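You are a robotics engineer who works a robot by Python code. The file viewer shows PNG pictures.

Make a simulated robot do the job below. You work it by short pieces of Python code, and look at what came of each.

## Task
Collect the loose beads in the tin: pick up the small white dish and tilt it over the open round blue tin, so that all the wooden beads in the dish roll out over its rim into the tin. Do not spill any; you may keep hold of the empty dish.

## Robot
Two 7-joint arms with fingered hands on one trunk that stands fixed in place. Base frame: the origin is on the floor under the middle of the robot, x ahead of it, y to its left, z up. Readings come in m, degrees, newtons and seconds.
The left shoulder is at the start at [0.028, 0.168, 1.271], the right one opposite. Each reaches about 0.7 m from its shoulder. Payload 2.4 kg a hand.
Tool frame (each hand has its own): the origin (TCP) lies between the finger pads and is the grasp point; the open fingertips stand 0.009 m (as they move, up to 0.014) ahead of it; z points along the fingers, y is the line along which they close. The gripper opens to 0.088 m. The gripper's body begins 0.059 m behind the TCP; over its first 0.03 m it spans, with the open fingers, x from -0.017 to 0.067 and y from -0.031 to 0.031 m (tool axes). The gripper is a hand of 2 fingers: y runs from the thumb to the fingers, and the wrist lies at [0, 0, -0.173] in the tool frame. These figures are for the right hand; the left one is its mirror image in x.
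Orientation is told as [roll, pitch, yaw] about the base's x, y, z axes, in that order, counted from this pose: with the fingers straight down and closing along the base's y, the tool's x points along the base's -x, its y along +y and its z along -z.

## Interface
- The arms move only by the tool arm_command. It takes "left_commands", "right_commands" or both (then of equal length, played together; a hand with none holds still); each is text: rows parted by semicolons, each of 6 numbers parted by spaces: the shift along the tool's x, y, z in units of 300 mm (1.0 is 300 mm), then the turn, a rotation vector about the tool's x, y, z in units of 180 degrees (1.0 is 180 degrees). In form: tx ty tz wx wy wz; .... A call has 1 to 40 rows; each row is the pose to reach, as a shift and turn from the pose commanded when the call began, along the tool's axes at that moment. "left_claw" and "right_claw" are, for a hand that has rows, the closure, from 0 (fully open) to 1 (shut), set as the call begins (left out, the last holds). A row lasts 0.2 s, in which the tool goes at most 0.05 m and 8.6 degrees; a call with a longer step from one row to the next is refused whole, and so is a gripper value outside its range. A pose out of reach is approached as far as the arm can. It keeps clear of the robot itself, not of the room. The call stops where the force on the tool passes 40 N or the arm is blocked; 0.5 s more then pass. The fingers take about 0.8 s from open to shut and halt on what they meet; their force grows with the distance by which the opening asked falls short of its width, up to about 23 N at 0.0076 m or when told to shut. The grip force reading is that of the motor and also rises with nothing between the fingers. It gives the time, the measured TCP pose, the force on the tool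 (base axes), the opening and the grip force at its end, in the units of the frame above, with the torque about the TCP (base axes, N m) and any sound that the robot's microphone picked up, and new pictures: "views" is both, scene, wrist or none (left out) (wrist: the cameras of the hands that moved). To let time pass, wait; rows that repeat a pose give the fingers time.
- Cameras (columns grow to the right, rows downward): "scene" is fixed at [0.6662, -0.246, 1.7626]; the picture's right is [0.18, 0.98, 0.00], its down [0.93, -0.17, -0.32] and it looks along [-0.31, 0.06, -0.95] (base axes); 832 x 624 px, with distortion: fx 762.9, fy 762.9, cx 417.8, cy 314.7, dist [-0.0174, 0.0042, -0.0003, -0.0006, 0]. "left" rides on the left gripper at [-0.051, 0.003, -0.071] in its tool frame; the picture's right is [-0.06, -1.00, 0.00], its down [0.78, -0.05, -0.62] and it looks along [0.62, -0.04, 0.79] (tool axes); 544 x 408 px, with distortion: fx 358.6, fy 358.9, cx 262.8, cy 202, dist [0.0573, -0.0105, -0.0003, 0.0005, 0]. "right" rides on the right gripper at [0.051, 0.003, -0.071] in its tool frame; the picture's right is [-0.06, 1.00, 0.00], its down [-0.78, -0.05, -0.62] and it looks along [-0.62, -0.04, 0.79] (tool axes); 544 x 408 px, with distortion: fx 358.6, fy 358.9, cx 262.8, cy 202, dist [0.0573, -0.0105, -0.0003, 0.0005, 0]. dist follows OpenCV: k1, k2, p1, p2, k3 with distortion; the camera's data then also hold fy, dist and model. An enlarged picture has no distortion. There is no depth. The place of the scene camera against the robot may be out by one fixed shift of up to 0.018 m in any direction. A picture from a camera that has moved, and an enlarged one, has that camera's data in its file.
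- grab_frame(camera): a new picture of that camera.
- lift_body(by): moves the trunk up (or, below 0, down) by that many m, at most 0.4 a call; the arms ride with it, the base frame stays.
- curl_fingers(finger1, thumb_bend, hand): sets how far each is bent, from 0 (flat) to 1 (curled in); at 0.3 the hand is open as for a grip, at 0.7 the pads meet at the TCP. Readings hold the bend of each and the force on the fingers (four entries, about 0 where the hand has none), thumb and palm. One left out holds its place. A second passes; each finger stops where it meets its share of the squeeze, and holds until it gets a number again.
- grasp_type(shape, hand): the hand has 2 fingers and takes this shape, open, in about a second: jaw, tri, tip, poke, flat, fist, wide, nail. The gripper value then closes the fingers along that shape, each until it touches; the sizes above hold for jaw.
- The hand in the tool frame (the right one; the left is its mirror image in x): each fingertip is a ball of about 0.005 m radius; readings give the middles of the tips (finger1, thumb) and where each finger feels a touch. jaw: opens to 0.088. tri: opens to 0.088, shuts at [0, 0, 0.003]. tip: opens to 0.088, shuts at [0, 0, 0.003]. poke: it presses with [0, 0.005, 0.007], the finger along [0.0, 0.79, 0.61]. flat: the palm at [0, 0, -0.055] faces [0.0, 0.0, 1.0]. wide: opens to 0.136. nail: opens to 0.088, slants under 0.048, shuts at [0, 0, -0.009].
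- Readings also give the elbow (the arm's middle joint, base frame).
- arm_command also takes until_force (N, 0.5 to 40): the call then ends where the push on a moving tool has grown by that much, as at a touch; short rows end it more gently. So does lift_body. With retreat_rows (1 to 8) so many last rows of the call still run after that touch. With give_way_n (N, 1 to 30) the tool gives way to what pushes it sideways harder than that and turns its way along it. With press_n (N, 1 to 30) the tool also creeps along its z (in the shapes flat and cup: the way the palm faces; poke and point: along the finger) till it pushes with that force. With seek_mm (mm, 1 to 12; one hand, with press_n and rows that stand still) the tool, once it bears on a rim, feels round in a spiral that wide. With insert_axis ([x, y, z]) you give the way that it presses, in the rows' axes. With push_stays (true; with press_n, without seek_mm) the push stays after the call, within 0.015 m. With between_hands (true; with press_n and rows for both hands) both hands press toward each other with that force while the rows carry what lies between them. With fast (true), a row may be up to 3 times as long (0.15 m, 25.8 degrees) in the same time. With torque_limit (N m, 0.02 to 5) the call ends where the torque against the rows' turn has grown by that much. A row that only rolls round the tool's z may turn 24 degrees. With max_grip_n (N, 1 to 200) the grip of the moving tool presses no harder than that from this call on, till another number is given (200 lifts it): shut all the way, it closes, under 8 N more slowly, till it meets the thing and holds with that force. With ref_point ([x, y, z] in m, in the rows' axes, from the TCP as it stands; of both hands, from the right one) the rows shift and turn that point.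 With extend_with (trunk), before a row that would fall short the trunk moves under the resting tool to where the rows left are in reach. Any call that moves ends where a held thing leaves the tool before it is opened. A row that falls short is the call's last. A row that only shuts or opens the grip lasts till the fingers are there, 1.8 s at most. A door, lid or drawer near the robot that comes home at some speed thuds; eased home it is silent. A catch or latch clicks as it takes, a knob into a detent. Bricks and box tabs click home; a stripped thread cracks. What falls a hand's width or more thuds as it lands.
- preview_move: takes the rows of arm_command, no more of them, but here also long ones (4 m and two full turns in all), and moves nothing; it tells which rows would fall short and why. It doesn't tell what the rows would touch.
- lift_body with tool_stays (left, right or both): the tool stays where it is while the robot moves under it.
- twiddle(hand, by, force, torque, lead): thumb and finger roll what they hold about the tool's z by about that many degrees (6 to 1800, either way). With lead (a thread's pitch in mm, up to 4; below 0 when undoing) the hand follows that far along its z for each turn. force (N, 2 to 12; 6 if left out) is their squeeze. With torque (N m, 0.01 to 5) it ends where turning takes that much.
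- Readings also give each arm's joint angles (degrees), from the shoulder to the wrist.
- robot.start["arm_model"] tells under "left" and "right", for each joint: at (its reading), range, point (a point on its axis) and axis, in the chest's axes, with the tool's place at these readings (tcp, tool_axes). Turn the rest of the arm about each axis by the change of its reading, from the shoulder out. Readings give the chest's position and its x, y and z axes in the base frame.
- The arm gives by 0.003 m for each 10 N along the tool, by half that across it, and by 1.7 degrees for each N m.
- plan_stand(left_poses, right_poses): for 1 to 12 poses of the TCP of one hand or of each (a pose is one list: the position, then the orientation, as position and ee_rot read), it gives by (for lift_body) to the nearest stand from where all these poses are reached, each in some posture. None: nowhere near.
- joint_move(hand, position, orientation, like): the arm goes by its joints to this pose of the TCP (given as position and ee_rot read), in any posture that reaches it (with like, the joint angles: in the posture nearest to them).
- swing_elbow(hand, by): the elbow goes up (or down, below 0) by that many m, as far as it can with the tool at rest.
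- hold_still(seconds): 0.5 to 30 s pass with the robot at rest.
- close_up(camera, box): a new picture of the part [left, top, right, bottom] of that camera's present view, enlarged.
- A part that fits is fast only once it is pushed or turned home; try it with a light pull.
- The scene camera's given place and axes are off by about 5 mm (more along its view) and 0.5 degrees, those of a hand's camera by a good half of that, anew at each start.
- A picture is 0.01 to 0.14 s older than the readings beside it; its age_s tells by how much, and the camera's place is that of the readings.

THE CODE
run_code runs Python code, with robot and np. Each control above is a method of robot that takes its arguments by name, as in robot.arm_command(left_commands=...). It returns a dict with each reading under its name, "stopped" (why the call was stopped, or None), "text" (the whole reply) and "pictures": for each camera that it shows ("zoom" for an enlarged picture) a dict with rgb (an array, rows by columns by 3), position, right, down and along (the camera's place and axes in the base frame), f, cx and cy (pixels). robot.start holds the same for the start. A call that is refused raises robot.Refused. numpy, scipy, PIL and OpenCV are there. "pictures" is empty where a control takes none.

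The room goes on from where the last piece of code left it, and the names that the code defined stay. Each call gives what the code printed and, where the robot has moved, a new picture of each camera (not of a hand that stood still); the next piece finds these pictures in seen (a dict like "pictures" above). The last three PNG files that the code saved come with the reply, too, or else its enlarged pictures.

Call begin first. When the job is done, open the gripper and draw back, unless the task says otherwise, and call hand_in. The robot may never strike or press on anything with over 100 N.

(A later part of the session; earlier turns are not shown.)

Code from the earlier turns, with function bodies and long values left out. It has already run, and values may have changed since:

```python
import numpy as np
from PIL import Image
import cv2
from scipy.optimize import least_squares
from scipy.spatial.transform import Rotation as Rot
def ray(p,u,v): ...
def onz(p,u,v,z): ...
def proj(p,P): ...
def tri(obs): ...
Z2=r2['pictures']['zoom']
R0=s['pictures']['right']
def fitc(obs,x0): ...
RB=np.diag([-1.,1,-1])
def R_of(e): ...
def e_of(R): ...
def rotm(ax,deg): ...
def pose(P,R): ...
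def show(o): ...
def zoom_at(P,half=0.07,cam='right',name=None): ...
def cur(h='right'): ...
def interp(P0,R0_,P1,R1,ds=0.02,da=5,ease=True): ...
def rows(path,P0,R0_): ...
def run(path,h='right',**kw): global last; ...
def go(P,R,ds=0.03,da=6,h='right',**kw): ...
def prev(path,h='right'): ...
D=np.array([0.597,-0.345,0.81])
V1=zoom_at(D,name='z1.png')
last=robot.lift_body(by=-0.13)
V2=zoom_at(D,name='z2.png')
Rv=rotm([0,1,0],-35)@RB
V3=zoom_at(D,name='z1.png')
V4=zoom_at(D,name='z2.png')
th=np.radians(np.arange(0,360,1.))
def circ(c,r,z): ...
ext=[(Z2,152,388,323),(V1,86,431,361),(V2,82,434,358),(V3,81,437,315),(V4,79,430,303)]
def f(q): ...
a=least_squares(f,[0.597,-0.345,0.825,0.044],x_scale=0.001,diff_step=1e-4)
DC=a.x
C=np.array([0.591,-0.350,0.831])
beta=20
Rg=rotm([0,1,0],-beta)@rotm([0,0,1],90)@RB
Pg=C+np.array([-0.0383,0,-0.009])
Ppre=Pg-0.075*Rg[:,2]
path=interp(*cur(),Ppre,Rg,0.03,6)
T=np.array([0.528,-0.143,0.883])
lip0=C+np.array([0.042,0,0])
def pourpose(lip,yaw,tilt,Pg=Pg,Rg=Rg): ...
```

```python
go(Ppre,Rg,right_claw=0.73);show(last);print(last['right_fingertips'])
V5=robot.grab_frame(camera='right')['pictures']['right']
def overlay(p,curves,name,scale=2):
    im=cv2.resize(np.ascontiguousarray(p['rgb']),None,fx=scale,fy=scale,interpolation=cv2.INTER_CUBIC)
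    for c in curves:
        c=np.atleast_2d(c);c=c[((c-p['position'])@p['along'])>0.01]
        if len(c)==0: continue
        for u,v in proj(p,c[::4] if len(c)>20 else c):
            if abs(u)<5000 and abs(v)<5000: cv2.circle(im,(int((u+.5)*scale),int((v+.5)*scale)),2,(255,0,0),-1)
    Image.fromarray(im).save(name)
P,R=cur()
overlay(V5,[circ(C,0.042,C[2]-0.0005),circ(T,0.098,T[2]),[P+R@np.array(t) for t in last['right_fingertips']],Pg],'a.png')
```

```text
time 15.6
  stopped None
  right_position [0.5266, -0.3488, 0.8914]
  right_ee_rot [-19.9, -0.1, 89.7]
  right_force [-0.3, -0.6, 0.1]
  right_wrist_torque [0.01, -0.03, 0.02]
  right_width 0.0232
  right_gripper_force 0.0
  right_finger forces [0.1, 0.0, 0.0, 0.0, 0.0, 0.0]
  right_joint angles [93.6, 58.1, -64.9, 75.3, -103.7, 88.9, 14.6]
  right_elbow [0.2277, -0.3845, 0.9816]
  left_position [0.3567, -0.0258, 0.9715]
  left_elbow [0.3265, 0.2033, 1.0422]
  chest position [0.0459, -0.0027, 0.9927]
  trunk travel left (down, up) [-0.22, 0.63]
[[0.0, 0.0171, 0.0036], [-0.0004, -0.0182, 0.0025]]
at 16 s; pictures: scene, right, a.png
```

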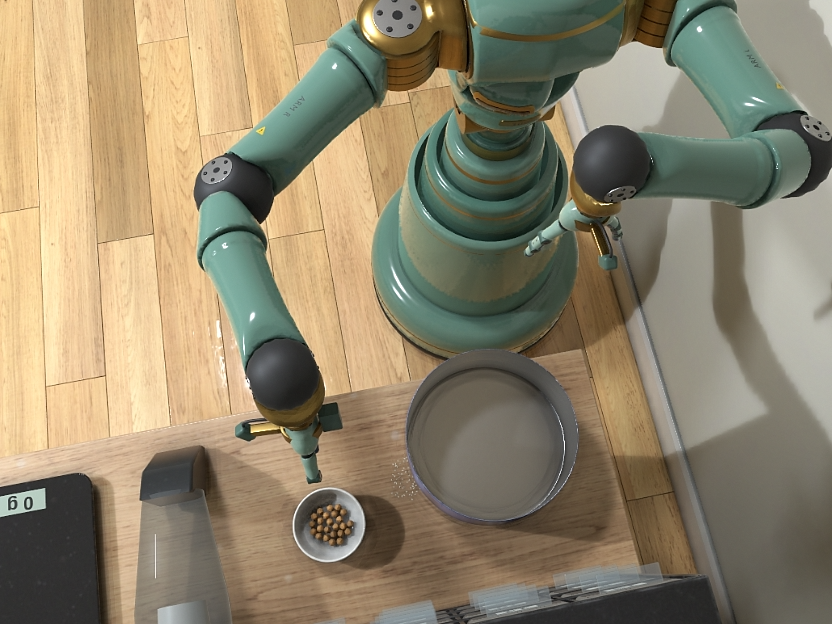

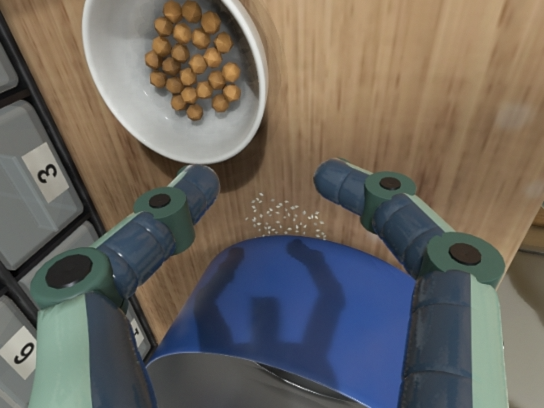

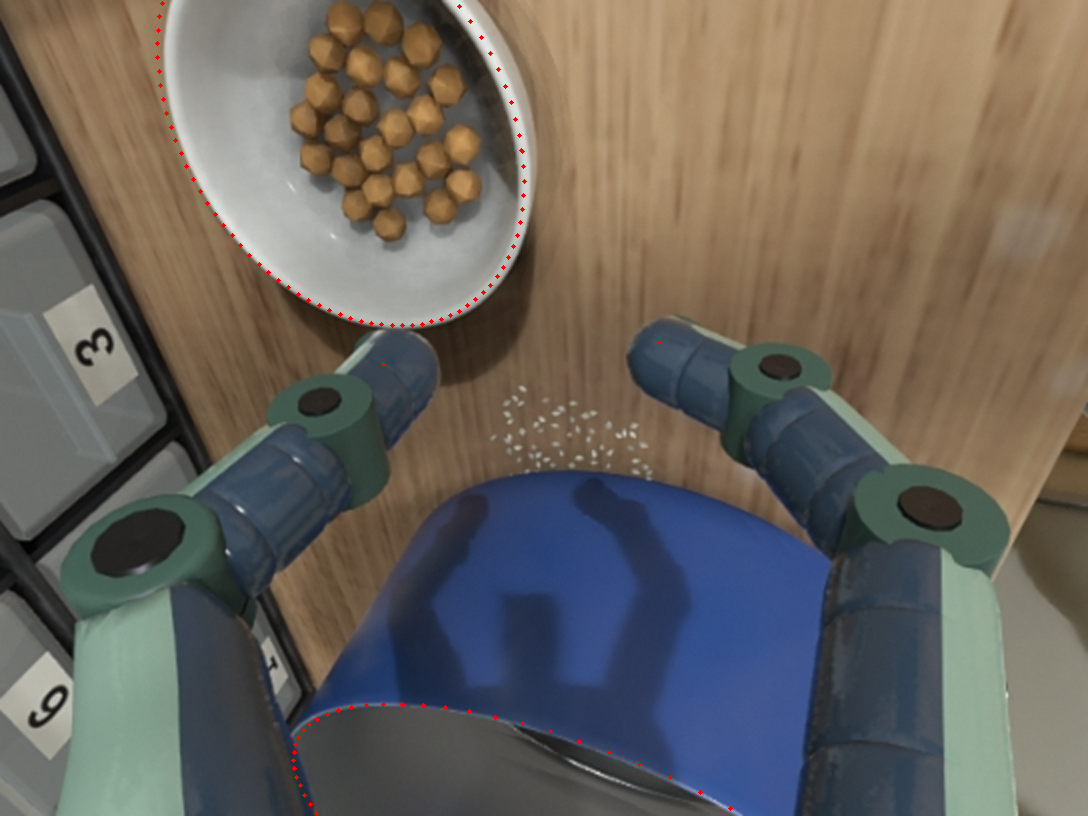

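```python
Pg=C+np.array([-0.0388,0,-0.009])
go(Pg-0.025*Rg[:,2],Rg,ds=0.015)
go(Pg,Rg,ds=0.005,until_force=3);show(last);print(last['right_fingertips'])
V6=robot.grab_frame(camera='right')['pictures']['right']
P,R=cur()
overlay(V6,[circ(C,0.042,C[2]-0.0005),[P+R@np.array(t) for t in last['right_fingertips']],Pg],'a.png')
z=zoom_at(C,0.09,'scene','z1.png')
```

```text
time 19.7
  stopped None
  right_position [0.5533, -0.3503, 0.8234]
  right_ee_rot [-20.0, 0.0, 89.9]
  right_force [-0.4, -0.6, 1.1]
  right_wrist_torque [-0.04, 0.01, 0.04]
  right_width 0.0232
  right_gripper_force 0.0
  right_finger forces [0.1, 0.0, 0.0, 0.1, 0.0, 0.0]
  right_joint angles [86.4, 53.6, -66.8, 67.3, -106.2, 78.4, 11.3]
  right_elbow [0.24, -0.3718, 0.958]
  left_position [0.3567, -0.0258, 0.9715]
  left_elbow [0.3265, 0.2033, 1.0422]
  chest position [0.046, -0.0027, 0.9927]
  trunk travel left (down, up) [-0.22, 0.63]
[[0.0, 0.0171, 0.0036], [-0.0004, -0.0182, 0.0025]]
at 20 s; pictures: scene, right, a.png, z1.png
```

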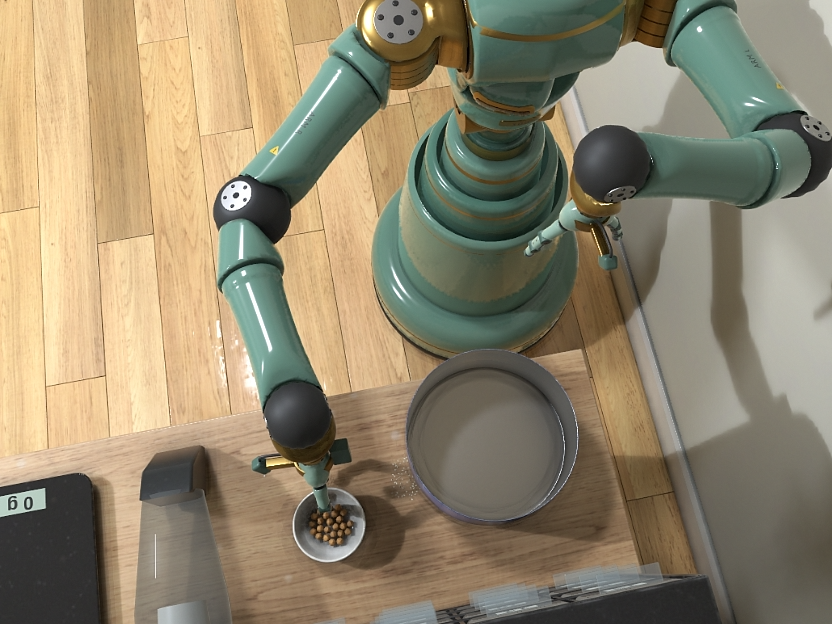

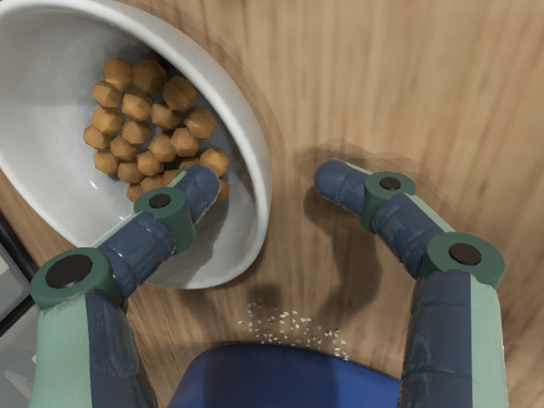

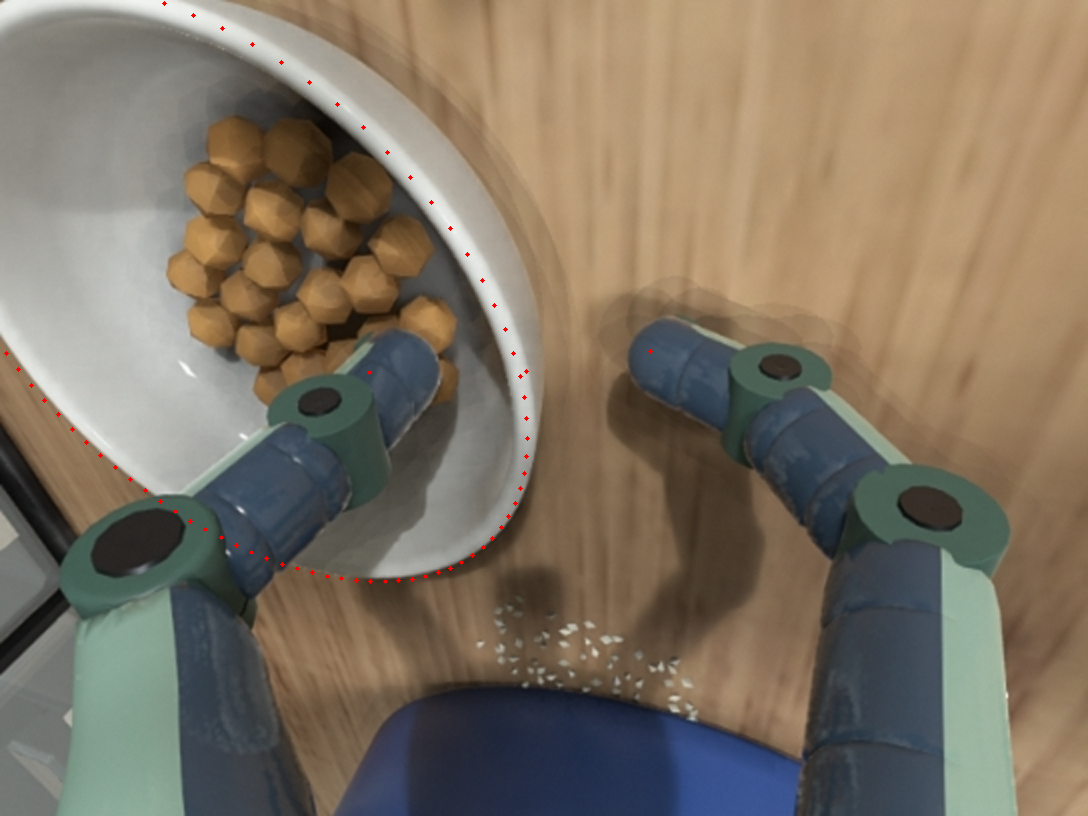

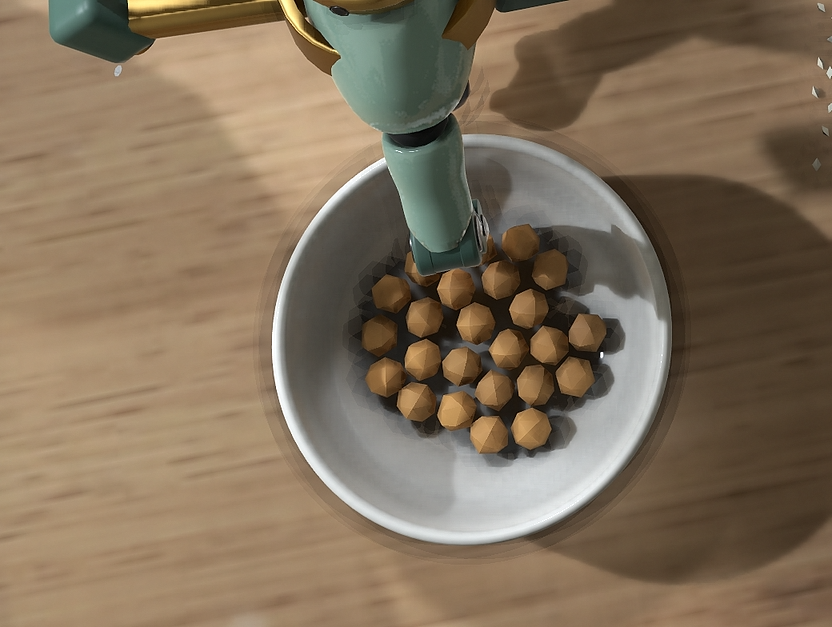

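```python
still='0 0 0 0 0 0'
last=robot.arm_command(right_commands='0 0.002 0.004 0 0 0; 0 0.002 0.004 0 0 0',right_claw=0.88);show(last)
last=robot.arm_command(right_commands=';'.join([still]*5),right_claw=1.0,max_grip_n=20);print(last['text'])
```

```text
time 20.5
  stopped None
  right_position [0.5522, -0.3488, 0.8214]
  right_ee_rot [-20.0, 0.0, 89.9]
  right_force [-0.7, 0.8, -0.1]
  right_wrist_torque [0.02, 0.0, -0.05]
  right_width 0.0107
  right_gripper_force 0.0
  right_finger forces [0.2, 0.0, 0.0, 0.0, 0.0, 0.0]
  right_joint angles [86.2, 53.6, -66.8, 67.4, -106.3, 78.2, 11.4]
  right_elbow [0.2414, -0.3715, 0.959]
  left_position [0.3567, -0.0258, 0.9715]
  left_elbow [0.3265, 0.2033, 1.0422]
  chest position [0.0459, -0.0026, 0.9927]
  trunk travel left (down, up) [-0.22, 0.63]
time: 22.0
left_position: [0.3567, -0.0258, 0.9715]
left_ee_rot: [0.2, 0.1, -0.1]
left_force: [-0.6, -0.6, -0.4]
left_mean force: [0.02, 0.0, -0.02]
left_wrist_torque: [0.05, 0.01, 0.0]
left_width: 0.0883
left_gripper_force: 0.0
left_shape: jaw
left_bend: [0.3, 0.3]
left_finger forces: [0.1, 0.0, 0.0, 0.0, 0.0, 0.0]
left_fingertips: [[-0.0005, 0.0491, 0.0034], [0.0001, -0.0506, 0.0037]]
left_joint angles: [108.8, 12.7, -66.7, 98.3, -76.7, 113.4, 0.2]
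left_elbow: [0.3265, 0.2033, 1.0422]
right_position: [0.5523, -0.3487, 0.8211]
right_ee_rot: [-20.0, 0.1, 90.0]
right_force: [-0.2, -0.4, -0.5]
right_mean force: [0.04, -0.03, 0.2]
right_wrist_torque: [0.03, 0.03, -0.03]
right_width: 0.0017
right_gripper_force: 19.7
right_shape: jaw
right_bend: [0.73, 0.7]
right_finger forces: [39.2, 0.1, 0.0, 0.1, 17.1, 0.0]
right_fingertips: [[-0.0001, 0.0018, 0.0009], [0.0004, -0.0037, 0.002]]
right_touch: [[-0.0001, 0.0017, 0.0041], [0.0002, -0.0019, 0.0022]]
right_joint angles: [86.2, 53.6, -66.9, 67.4, -106.3, 78.2, 11.4]
right_elbow: [0.24, -0.37, 0.9573]
right joints allow a turn about the tool's z of: [160.0, -180.0]
trunk travel left (down, up): [-0.22, 0.63]
chest position: [0.0461, -0.0027, 0.9927]
chest axes: [[0.9849, 0.0003, -0.1729], [0.0, 1.0, 0.0014], [0.1729, -0.0014, 0.9849]]
at 22 s; pictures: scene, right
```

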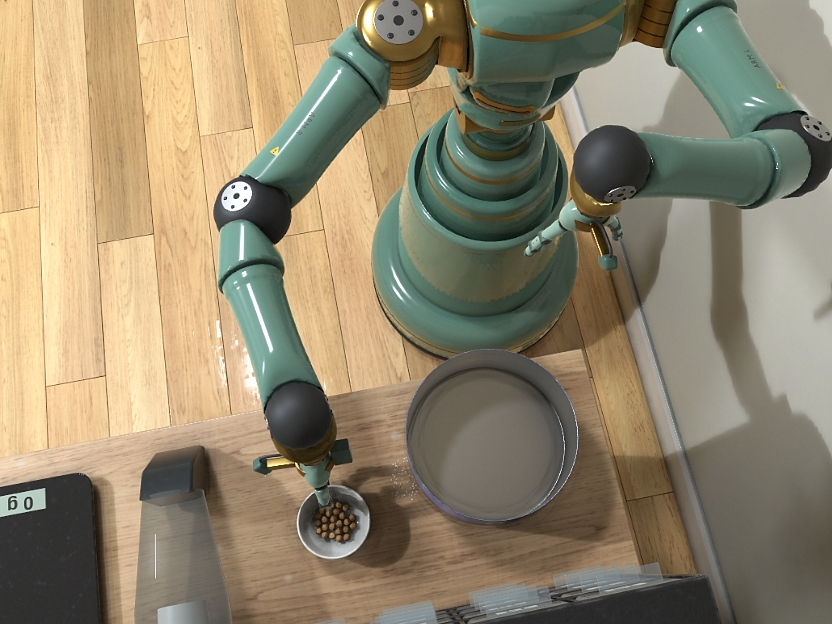

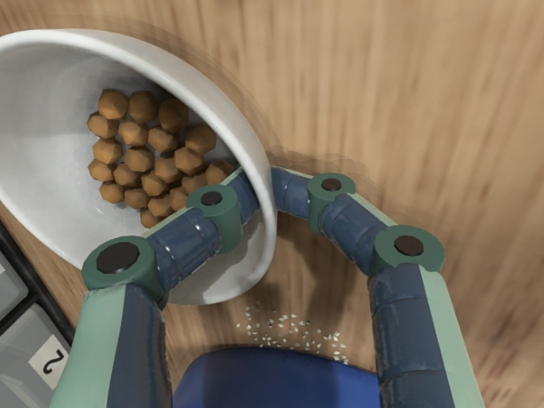

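```python
Pgrasp,Rgrasp=cur()
A0=robot.grab_frame(camera='right')['pictures']['right']
z=zoom_at(C,0.09,'scene','z1.png')
go(Pgrasp+[0,0,0.015],Rgrasp,ds=0.004)
last=robot.hold_still(seconds=1.0);show(last);print(last['right_mean force'],last['right_fingertips'],last['right_touch'])
A1=robot.grab_frame(camera='right')['pictures']['right']
ZS=zoom_at(C,0.09,'scene','z2.png')
overlay(A1,[circ(C,0.042,C[2]+0.0145)],'a.png')
```

```text
time 24.7
  stopped None
  right_position [0.5518, -0.3474, 0.8347]
  right_ee_rot [-19.9, 0.1, 90.0]
  right_force [0.1, 0.0, -0.9]
  right_wrist_torque [-0.03, 0.05, 0.02]
  right_width 0.0014
  right_gripper_force 20.4
  right_finger forces [41.0, 0.0, 0.1, 0.0, 16.8, 0.1]
  right_joint angles [88.0, 53.5, -66.5, 67.4, -106.1, 80.3, 11.3]
  right_elbow [0.2428, -0.372, 0.961]
  left_position [0.3567, -0.0258, 0.9715]
  left_elbow [0.3265, 0.2033, 1.0422]
  chest position [0.0461, -0.0027, 0.9927]
  trunk travel left (down, up) [-0.22, 0.63]
[-0.1, 0.07, -1.02] [[-0.0001, 0.0029, 0.0019], [0.0004, -0.0037, 0.002]] [[0.0002, 0.0034, 0.0052], [-0.0002, 0.0003, 0.0015]]
at 25 s; pictures: scene, right, z1.png, z2.png, a.png
```

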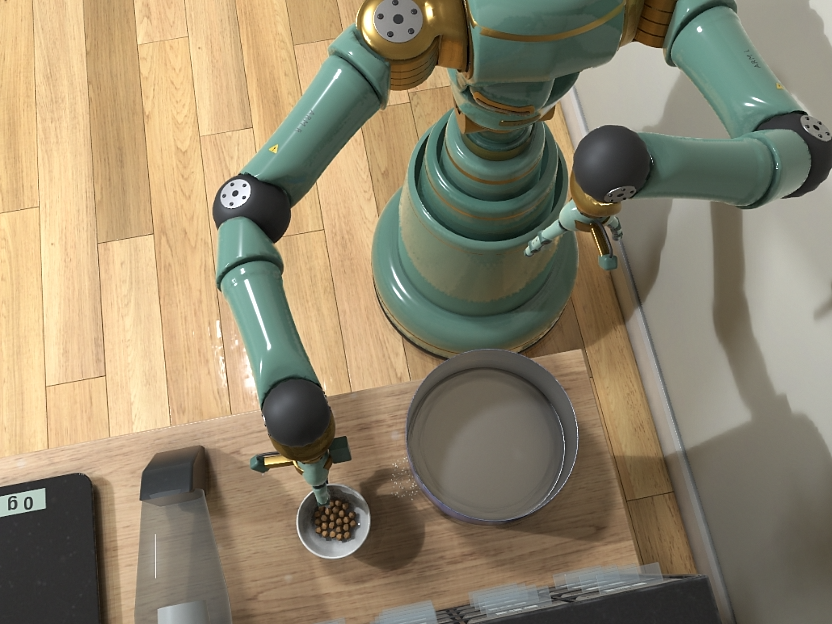

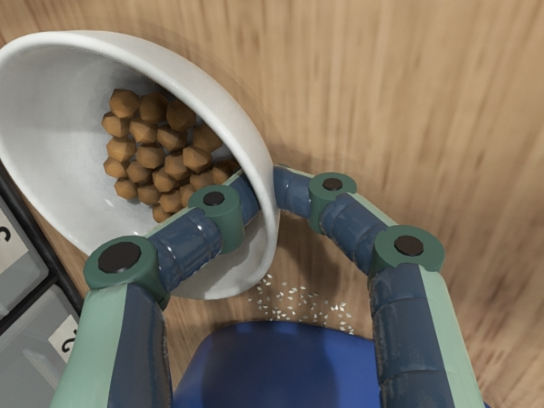

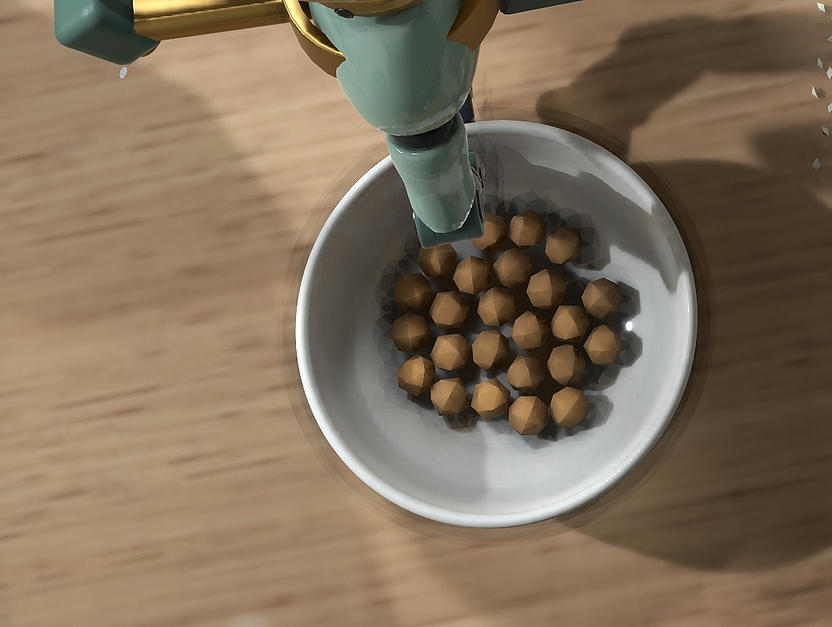

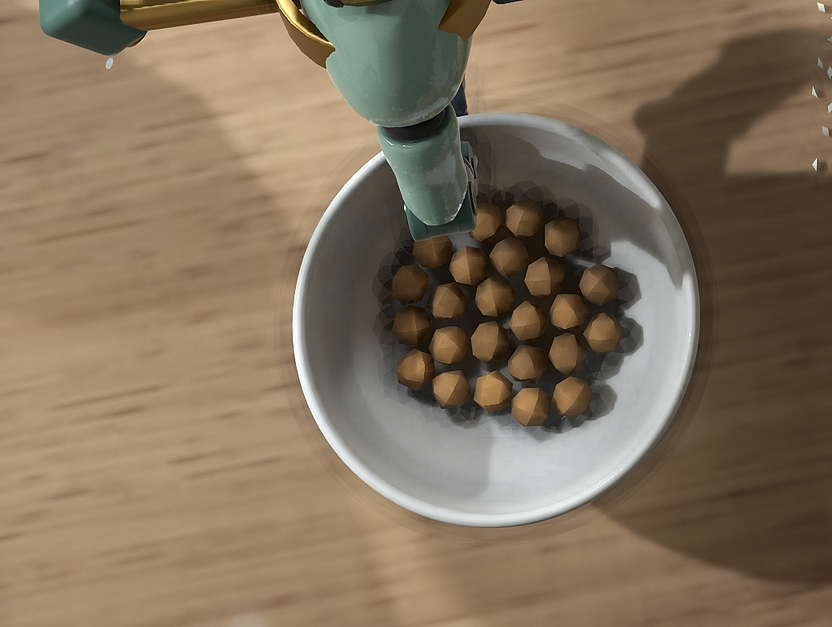

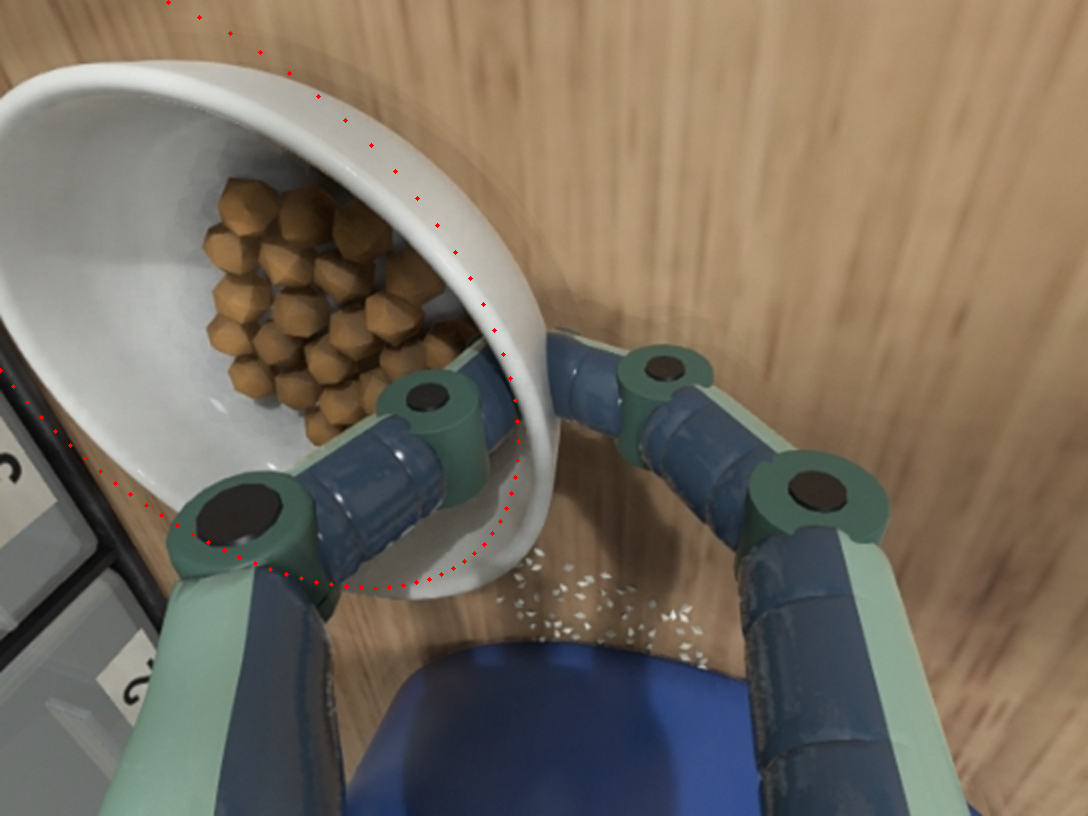

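```python
def fitrim(obs,c0,n0=(0,0,1)):
    def mk(q):
        n=Rot.from_rotvec([q[3],q[4],0]).apply(n0);return q[:3],n
    def f(q):
        c,n=mk(q);o=[]
        for p,pts,rad,w in obs:
            a=np.cross(n,[1,0.1,0]);a/=np.linalg.norm(a);b=np.cross(n,a)
            t=np.radians(np.arange(0,360,0.2))
            uv=proj(p,c+rad*(np.outer(np.cos(t),a)+np.outer(np.sin(t),b)))
            for pt in pts:
                d=np.linalg.norm(uv-pt,axis=1);i=d.argmin();tg=uv[(i+1)%len(t)]-uv[i-1];tg/=np.linalg.norm(tg)
                e=np.array(pt)-uv[i];o.append(w*(e[0]*tg[1]-e[1]*tg[0]))
        return o
    a=least_squares(f,[*c0,0.01,0.01],x_scale=[.001]*3+[.02]*2);return (*mk(a.x),np.abs(a.fun).max())
pts=np.array([(20,105),(100,78),(200,100),(300,148),(400,220),(480,300),(525,380),(542,460),(525,540),(480,578),(420,592),(105,447),(10,315)])/2-.25
c,n,e=fitrim([(A1,pts,0.041,1)],C+[0,0.005,0.015]);print(c,n,e)
last=robot.hold_still(seconds=3.0);print(last['right_mean force'],last['right_fingertips'],last['right_touch'],last['right_finger forces'],last['right_width'])
A2=robot.grab_frame(camera='right')['pictures']['right']
Image.fromarray(np.hstack([A1['rgb'],A2['rgb']])).save('a.png')
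z=robot.close_up(camera='right',box=[190,120,350,240]);Image.fromarray(z['pictures']['zoom']['rgb']).save('z1.png')
```

```text
[ 0.58862387 -0.34182348  0.84187829] [1.26314608e-04 5.04271931e-02 9.98727732e-01] 2.003662768465098
[-0.12, 0.05, -0.98] [[-0.0001, 0.0029, 0.0019], [0.0004, -0.0037, 0.002]] [[-0.0002, 0.0033, 0.0056], [-0.0001, -0.0012, 0.0023]] [41.4, 0.0, 0.0, 0.0, 17.1, 0.0] 0.0014
at 28 s; pictures: scene, a.png, z1.png
```

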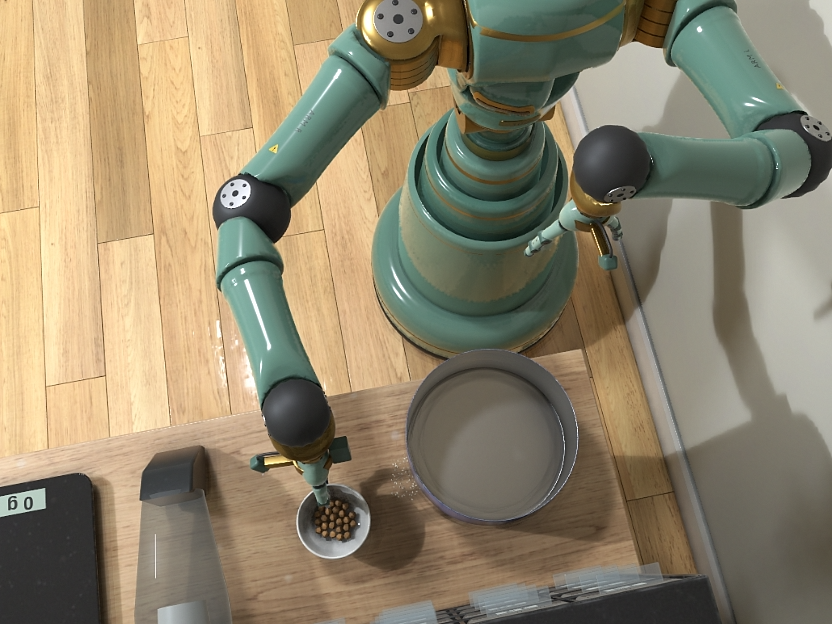

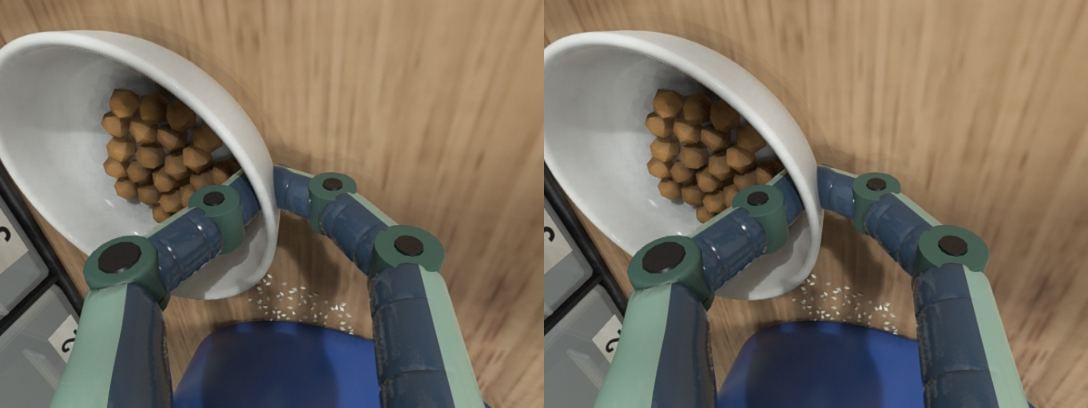

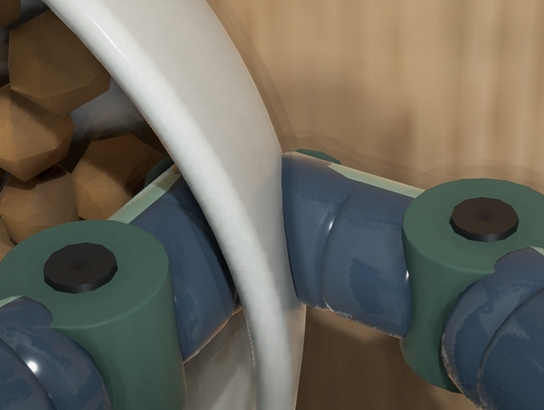

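```python
Ph,Rh=cur()
u=c-Ph;u-=n*(u@n);u/=np.linalg.norm(u);F=np.stack([u,np.cross(n,u),n],1)
lipw=c+0.042*u
Ft=Rh.T@F; lipt=Rh.T@(lipw-Ph); ct=Rh.T@(c-Ph)
def pp(lip,yaw,tilt):
    R=rotm([0,0,1],yaw)@rotm([0,1,0],tilt)@Ft.T
    return np.array(lip,float)-R@lipt,R
dishpts=np.vstack([ct+(Ft@np.stack([r_*np.cos(th[::10]),r_*np.sin(th[::10]),np.full(36,z_)])).T for r_,z_ in[(0.0425,0),(0.039,-0.013),(0.03,-0.024),(0.023,-0.032)]])
spheres=[(p,0) for p in dishpts]+[(np.array(p),r_) for p,r_ in [([0,0.03,-0.028],0.011),([0,-0.03,-0.028],0.011),([0,0,-0.07],0.032),([0,0,-0.1],0.032),([0,0,-0.135],0.043),([0,0,-0.173],0.045),([0.055,0,-0.075],0.02),([-0.03,0,-0.08],0.02)]]
def clear(P,R):
    m=9
    for p,r_ in spheres:
        w=P+R@p;dr=np.hypot(*(w[:2]-T[:2]))-0.098
        m=min(m,np.hypot(dr,max(0,w[2]-T[2]))-r_,w[2]-0.803-r_)
    return m
sh=np.array([0.0616,-0.168,0.990])
from scipy.interpolate import PchipInterpolator as PI
kt=[0,15,30,45,60,75,90,110]
fz=PI(kt,[0.938,0.918,0.890,0.866,0.856,0.855,0.858,0.868]);fy=PI(kt,[-65,-70,-76,-83,-88,-90,-92,-94])
def pour(t): return pp([0.522,-0.138,float(fz(t))],float(fy(t)),t)
for t in range(0,111,10):
    P,R=pour(t);W=P-0.173*R[:,2];print(t,P.round(3),W.round(3),round(np.linalg.norm(W-sh),3),round(clear(P,R),3))
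yaw0=np.degrees(np.arctan2(u[1],u[0]));print(yaw0)
up=pp([lipw[0]-0.02,lipw[1],0.938],yaw0,0)
print(prev([up,pour(0)]+[pour(t) for t in range(5,111,5)]))
go(*up,ds=0.012);show(last)
```

```text
0 [ 0.489 -0.066  0.931] [ 0.464 -0.012  1.093] 0.443 0.035
10 [ 0.493 -0.064  0.932] [ 0.482 -0.036  1.102] 0.454 0.031
20 [ 0.498 -0.065  0.929] [ 0.498 -0.064  1.102] 0.463 0.027
30 [ 0.505 -0.068  0.923] [ 0.512 -0.097  1.094] 0.468 0.022
40 [ 0.512 -0.073  0.918] [ 0.521 -0.131  1.08 ] 0.47 0.022
50 [ 0.517 -0.082  0.917] [ 0.525 -0.167  1.067] 0.47 0.027
60 [ 0.52  -0.092  0.921] [ 0.525 -0.203  1.054] 0.469 0.033
70 [ 0.522 -0.104  0.927] [ 0.523 -0.236  1.038] 0.469 0.04
80 [ 0.522 -0.117  0.932] [ 0.521 -0.267  1.019] 0.471 0.046
90 [ 0.522 -0.131  0.937] [ 0.517 -0.293  0.997] 0.472 0.051
100 [ 0.522 -0.144  0.941] [ 0.513 -0.314  0.972] 0.475 0.044
110 [ 0.521 -0.158  0.945] [ 0.509 -0.331  0.945] 0.478 0.031
8.038837859788858
every row is in reach
right fingertips at the last pose, as now bent (base frame): [[0.52, -0.158, 0.948], [0.519, -0.158, 0.941]]
  time 30.9
  stopped None
  right_position [0.5314, -0.3495, 0.9297]
  right_ee_rot [-20.2, -2.8, 90.1]
  right_force [-0.7, -0.2, -0.3]
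  right_wrist_torque [-0.01, 0.03, -0.03]
  right_width 0.0011
  right_gripper_force 20.0
  right_finger forces [39.6, 0.1, 0.0, 0.0, 17.1, 0.0]
  right_joint angles [98.6, 55.0, -62.6, 69.0, -102.1, 93.8, 11.6]
  right_elbow [0.237, -0.3766, 0.9976]
  left_position [0.3567, -0.0258, 0.9715]
  left_elbow [0.3265, 0.2033, 1.0422]
  chest position [0.046, -0.0027, 0.9927]
  trunk travel left (down, up) [-0.22, 0.63]
at 31 s; pictures: scene, right
```

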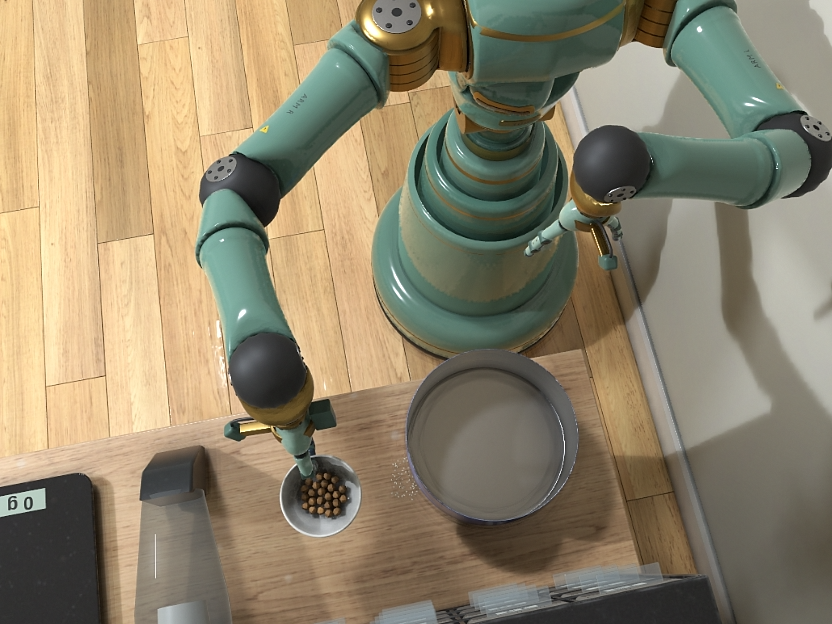

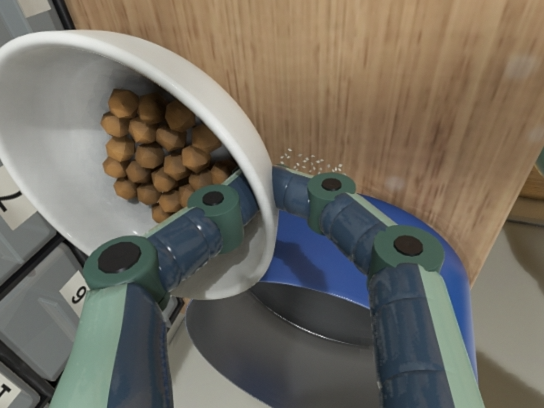

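```python
PL,RL=cur('left');PL0=PL.copy()
tgt=np.array([0.53,0.15,0.92])
print(prev(interp(PL,RL,tgt,RL),'left'))
for fr in (0.35,0.7,1.0):
    go(PL+(tgt-PL)*fr,RL,ds=0.025,h='left')
    print(last['left_position'],last['left_elbow'],last['left_force'],last['right_position'],last['stopped'])
    if last['left_elbow'][1]>0.275 or last['stopped']: break
```

```text
every row is in reach
left fingertips at the last pose, as now bent (base frame): [[0.529, 0.201, 0.918], [0.529, 0.102, 0.918]]
[0.4162, 0.0388, 0.9547] [0.3046, 0.2563, 1.073] [0.7, -0.7, 0.0] [0.5313, -0.3496, 0.9301] None
[0.4786, 0.0957, 0.9347] [0.305, 0.2753, 1.0562] [-0.7, -0.2, -0.5] [0.5312, -0.3496, 0.9301] None
at 35 s; pictures: scene, left
```

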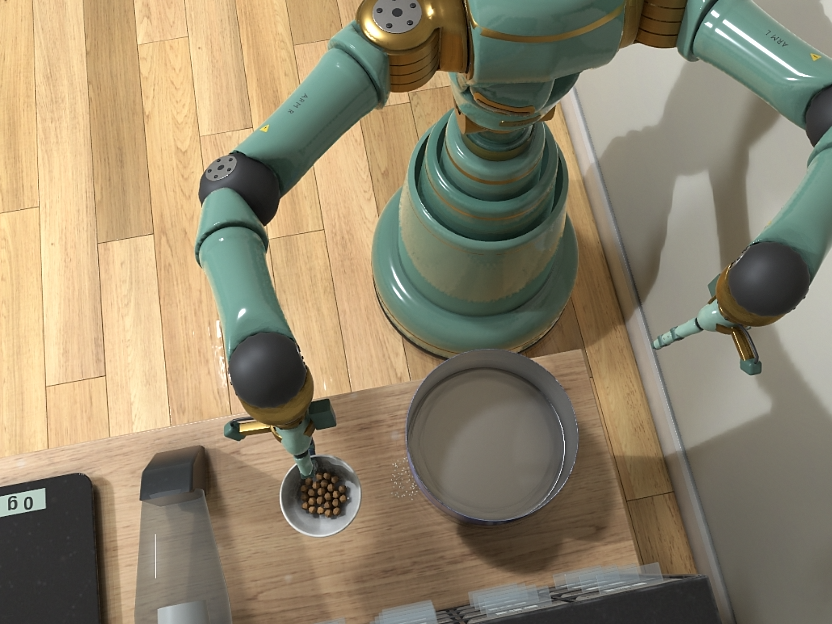

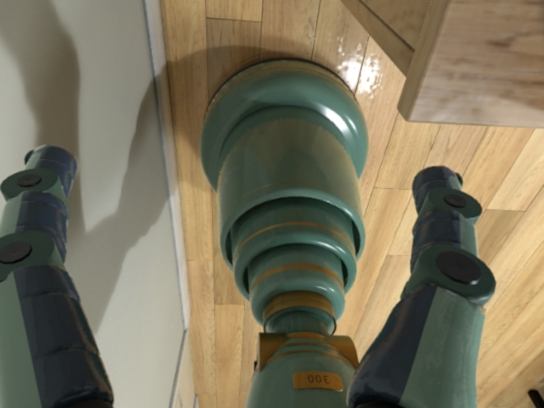

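```python
go([0.535,0.155,0.905],RL,ds=0.02,h='left')
print(last['left_position'],last['left_elbow'],last['left_force'],last['stopped'])
go(*pour(0),ds=0.016,da=4);show(last)
B0=robot.grab_frame(camera='right')['pictures']['right']
P,R=cur()
def dishrim(P,R): return (P+R@ct)+((R@Ft)@np.stack([0.041*np.cos(th),0.041*np.sin(th),0*th])).T
overlay(B0,[dishrim(P,R),circ(T,0.098,T[2]),circ(T,0.097,0.802)],'a.png')
```

```text
[0.5346, 0.156, 0.9063] [0.3092, 0.2693, 1.0381] [0.4, 1.1, -0.2] None
  time 44.2
  stopped None
  right_position [0.4892, -0.0658, 0.9304]
  right_ee_rot [-20.0, -2.8, 17.2]
  right_force [0.6, 0.0, -0.3]
  right_wrist_torque [0.04, 0.02, 0.01]
  right_width 0.0002
  right_gripper_force 20.4
  right_finger forces [20.9, 0.0, 0.1, 0.1, 17.9, 0.0]
  right_joint angles [120.7, 16.0, -99.7, 78.2, -86.4, 102.3, 132.0]
  right_elbow [0.3115, -0.2182, 1.0827]
  left_position [0.535, 0.1575, 0.9055]
  left_elbow [0.3092, 0.2693, 1.0381]
  chest position [0.0467, 0.0009, 0.9942]
  trunk travel left (down, up) [-0.22, 0.63]
at 44 s; pictures: scene, right, left, a.png
```

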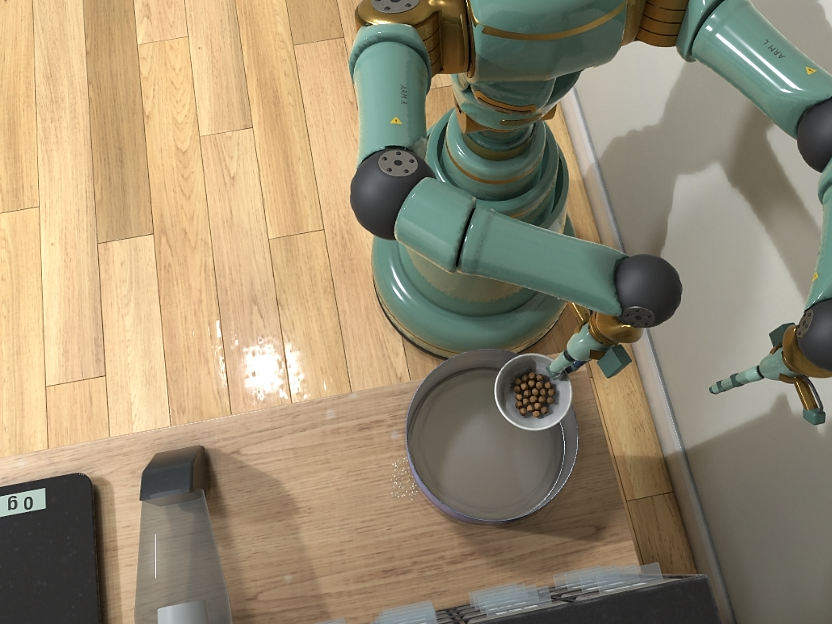

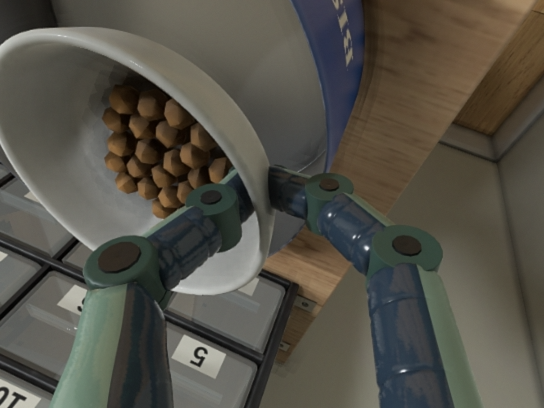

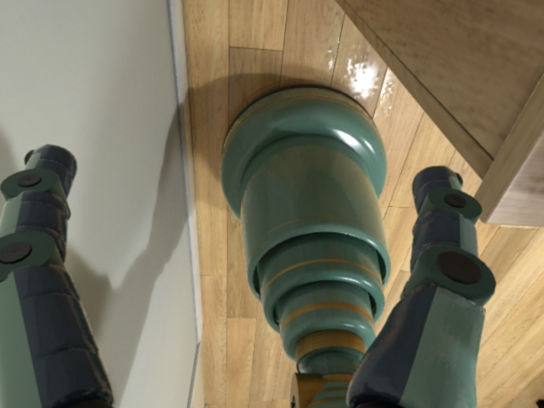

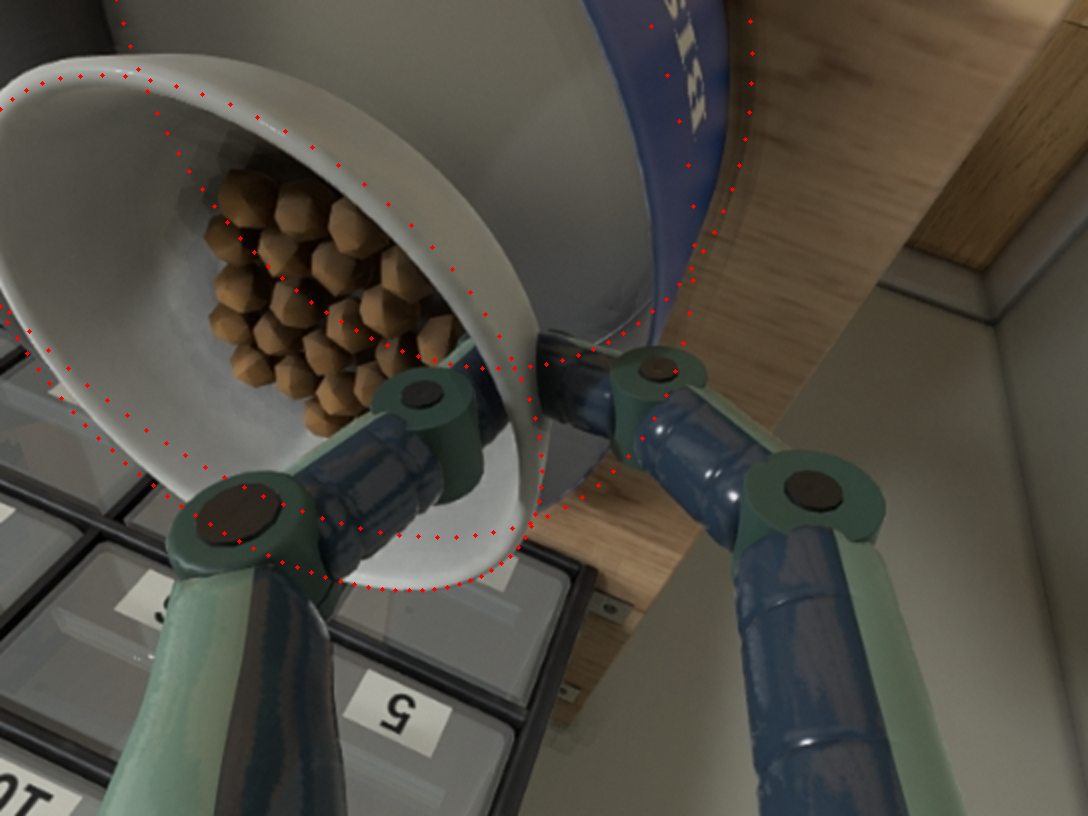

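```python
print(last['right_fingertips'],last.get('right_touch'),last['right_bend'])
pB=np.array([(583,0),(615,80),(640,160),(653,240),(655,310),(585,478),(545,510)])/2-.25
pV=np.array([(295,735),(330,711),(400,704),(480,715),(580,742),(660,772),(735,810)])/2-.25
pR=np.array([(729,300),(760,215),(850,135),(950,105),(1040,125),(1078,200),(1050,290),(870,401),(780,388)])/2-.25
q,e=fitc([(B0,pB),(V5,pV),(R0,pR)],[0.53,-0.14,0.88,0.098]);print(q,e)
overlay(B0,[circ(q,q[3],q[2]),circ(q,q[3],0.801)],'a.png')
z=robot.close_up(camera='right',box=[190,120,350,240]);Image.fromarray(z['pictures']['zoom']['rgb']).save('z1.png')
z=zoom_at(cur()[0]+cur()[1]@ct,0.09,'scene','z2.png')
```

```text
[[0.0002, 0.0021, 0.0007], [0.0005, -0.005, 0.0036]] [[0.0, 0.0015, 0.0044], [-0.0002, -0.0013, 0.0022]] [0.73, 0.71]
[ 0.52971538 -0.14771078  0.88491754  0.09682802] 0.0015750328343309417
at 44 s; pictures: a.png, z1.png, z2.png
```

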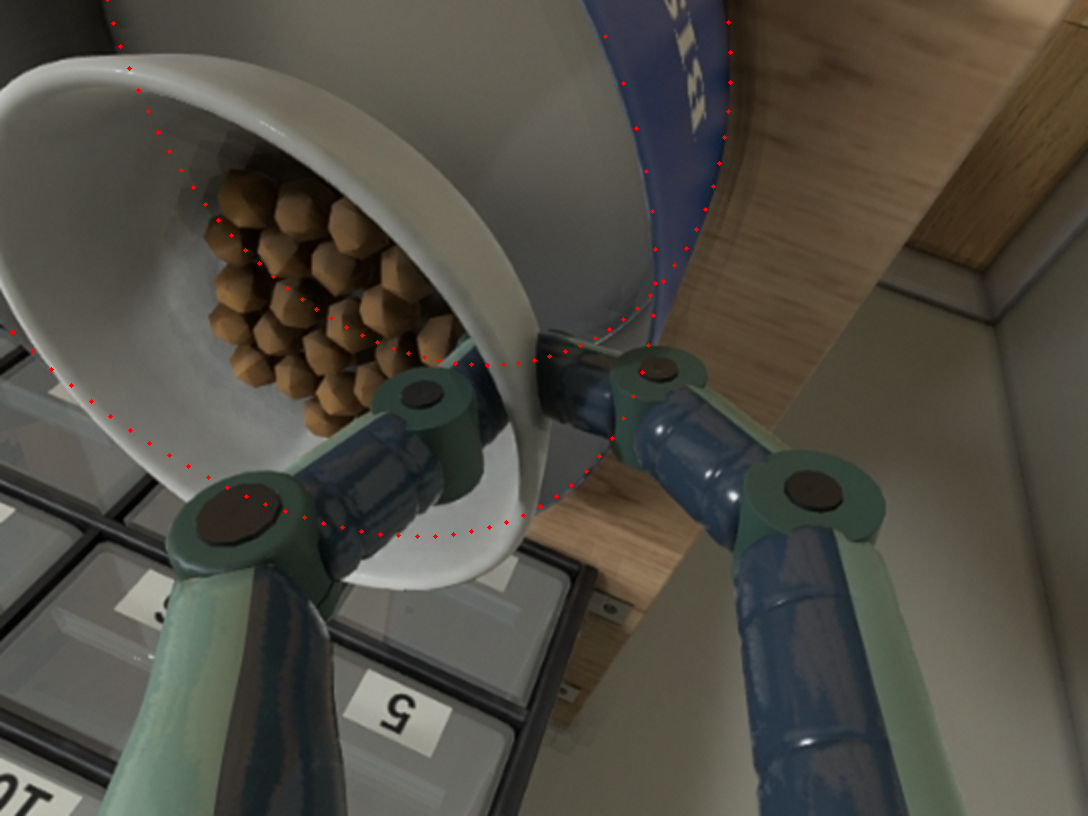

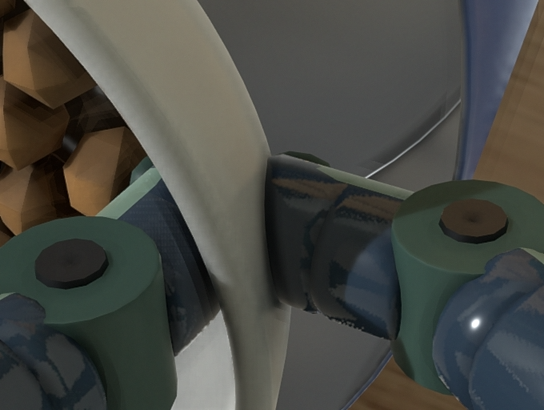

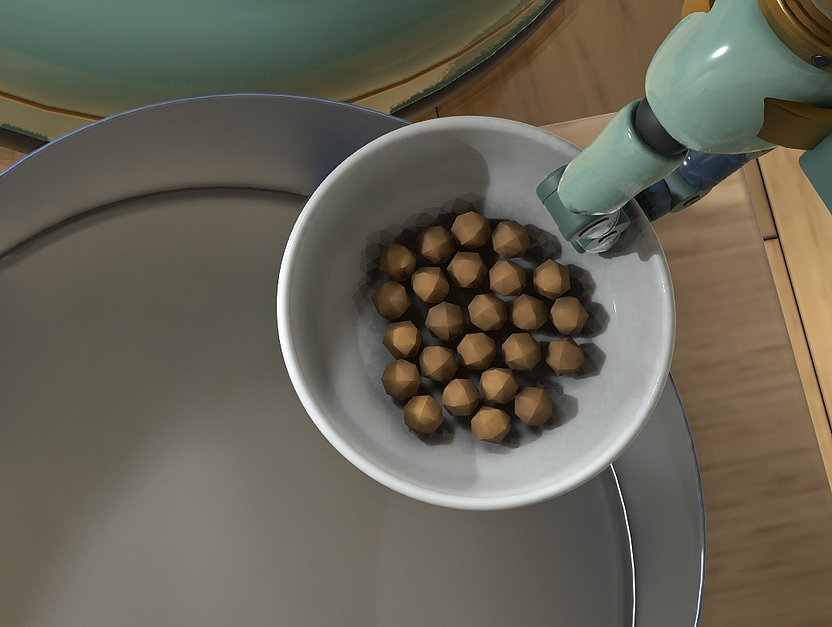

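```python
T=np.array([0.530,-0.148,0.885])
def pour(t): return pp([0.528,-0.146,float(fz(t))],float(fy(t)),t)
print([round(clear(*pour(t)),3) for t in range(0,111,10)])
path=interp(*cur(),*pour(0),ds=0.005)+[pour(t) for t in [0.5,1.5]+list(np.arange(3,39,2.))+[38.5,39.5,40]]
print(prev([pour(t) for t in range(0,111,5)]))
run(path);show(last);print(last['right_fingertips'])
B1=robot.grab_frame(camera='right')['pictures']['right']
overlay(B1,[dishrim(*cur()),circ(T,0.097,T[2])],'a.png')
```

```text
[np.float64(0.037), np.float64(0.033), np.float64(0.029), np.float64(0.025), np.float64(0.026), np.float64(0.03), np.float64(0.037), np.float64(0.044), np.float64(0.051), np.float64(0.054), np.float64(0.041), np.float64(0.029)]
every row is in reach
right fingertips at the last pose, as now bent (base frame): [[0.526, -0.165, 0.948], [0.525, -0.163, 0.941]]
  time 50.0
  stopped None
  right_position [0.5169, -0.0824, 0.9192]
  right_ee_rot [19.6, 3.2, 1.5]
  right_force [0.1, 0.4, -0.6]
  right_wrist_torque [0.0, 0.02, 0.0]
  right_width 0.0008
  right_gripper_force 19.6
  right_finger forces [19.8, 0.0, 0.1, 0.1, 18.5, 0.0]
  right_joint angles [109.0, 27.4, -86.0, 64.3, -68.6, 91.3, 128.6]
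  right_elbow [0.3112, -0.2672, 1.0344]
  left_position [0.535, 0.1572, 0.9055]
  left_elbow [0.3092, 0.2693, 1.0381]
  chest position [0.0468, 0.0005, 0.9942]
  trunk travel left (down, up) [-0.22, 0.63]
[[0.0002, 0.0021, 0.0007], [-0.0007, -0.0047, 0.0015]]
at 50 s; pictures: scene, right, a.png
```

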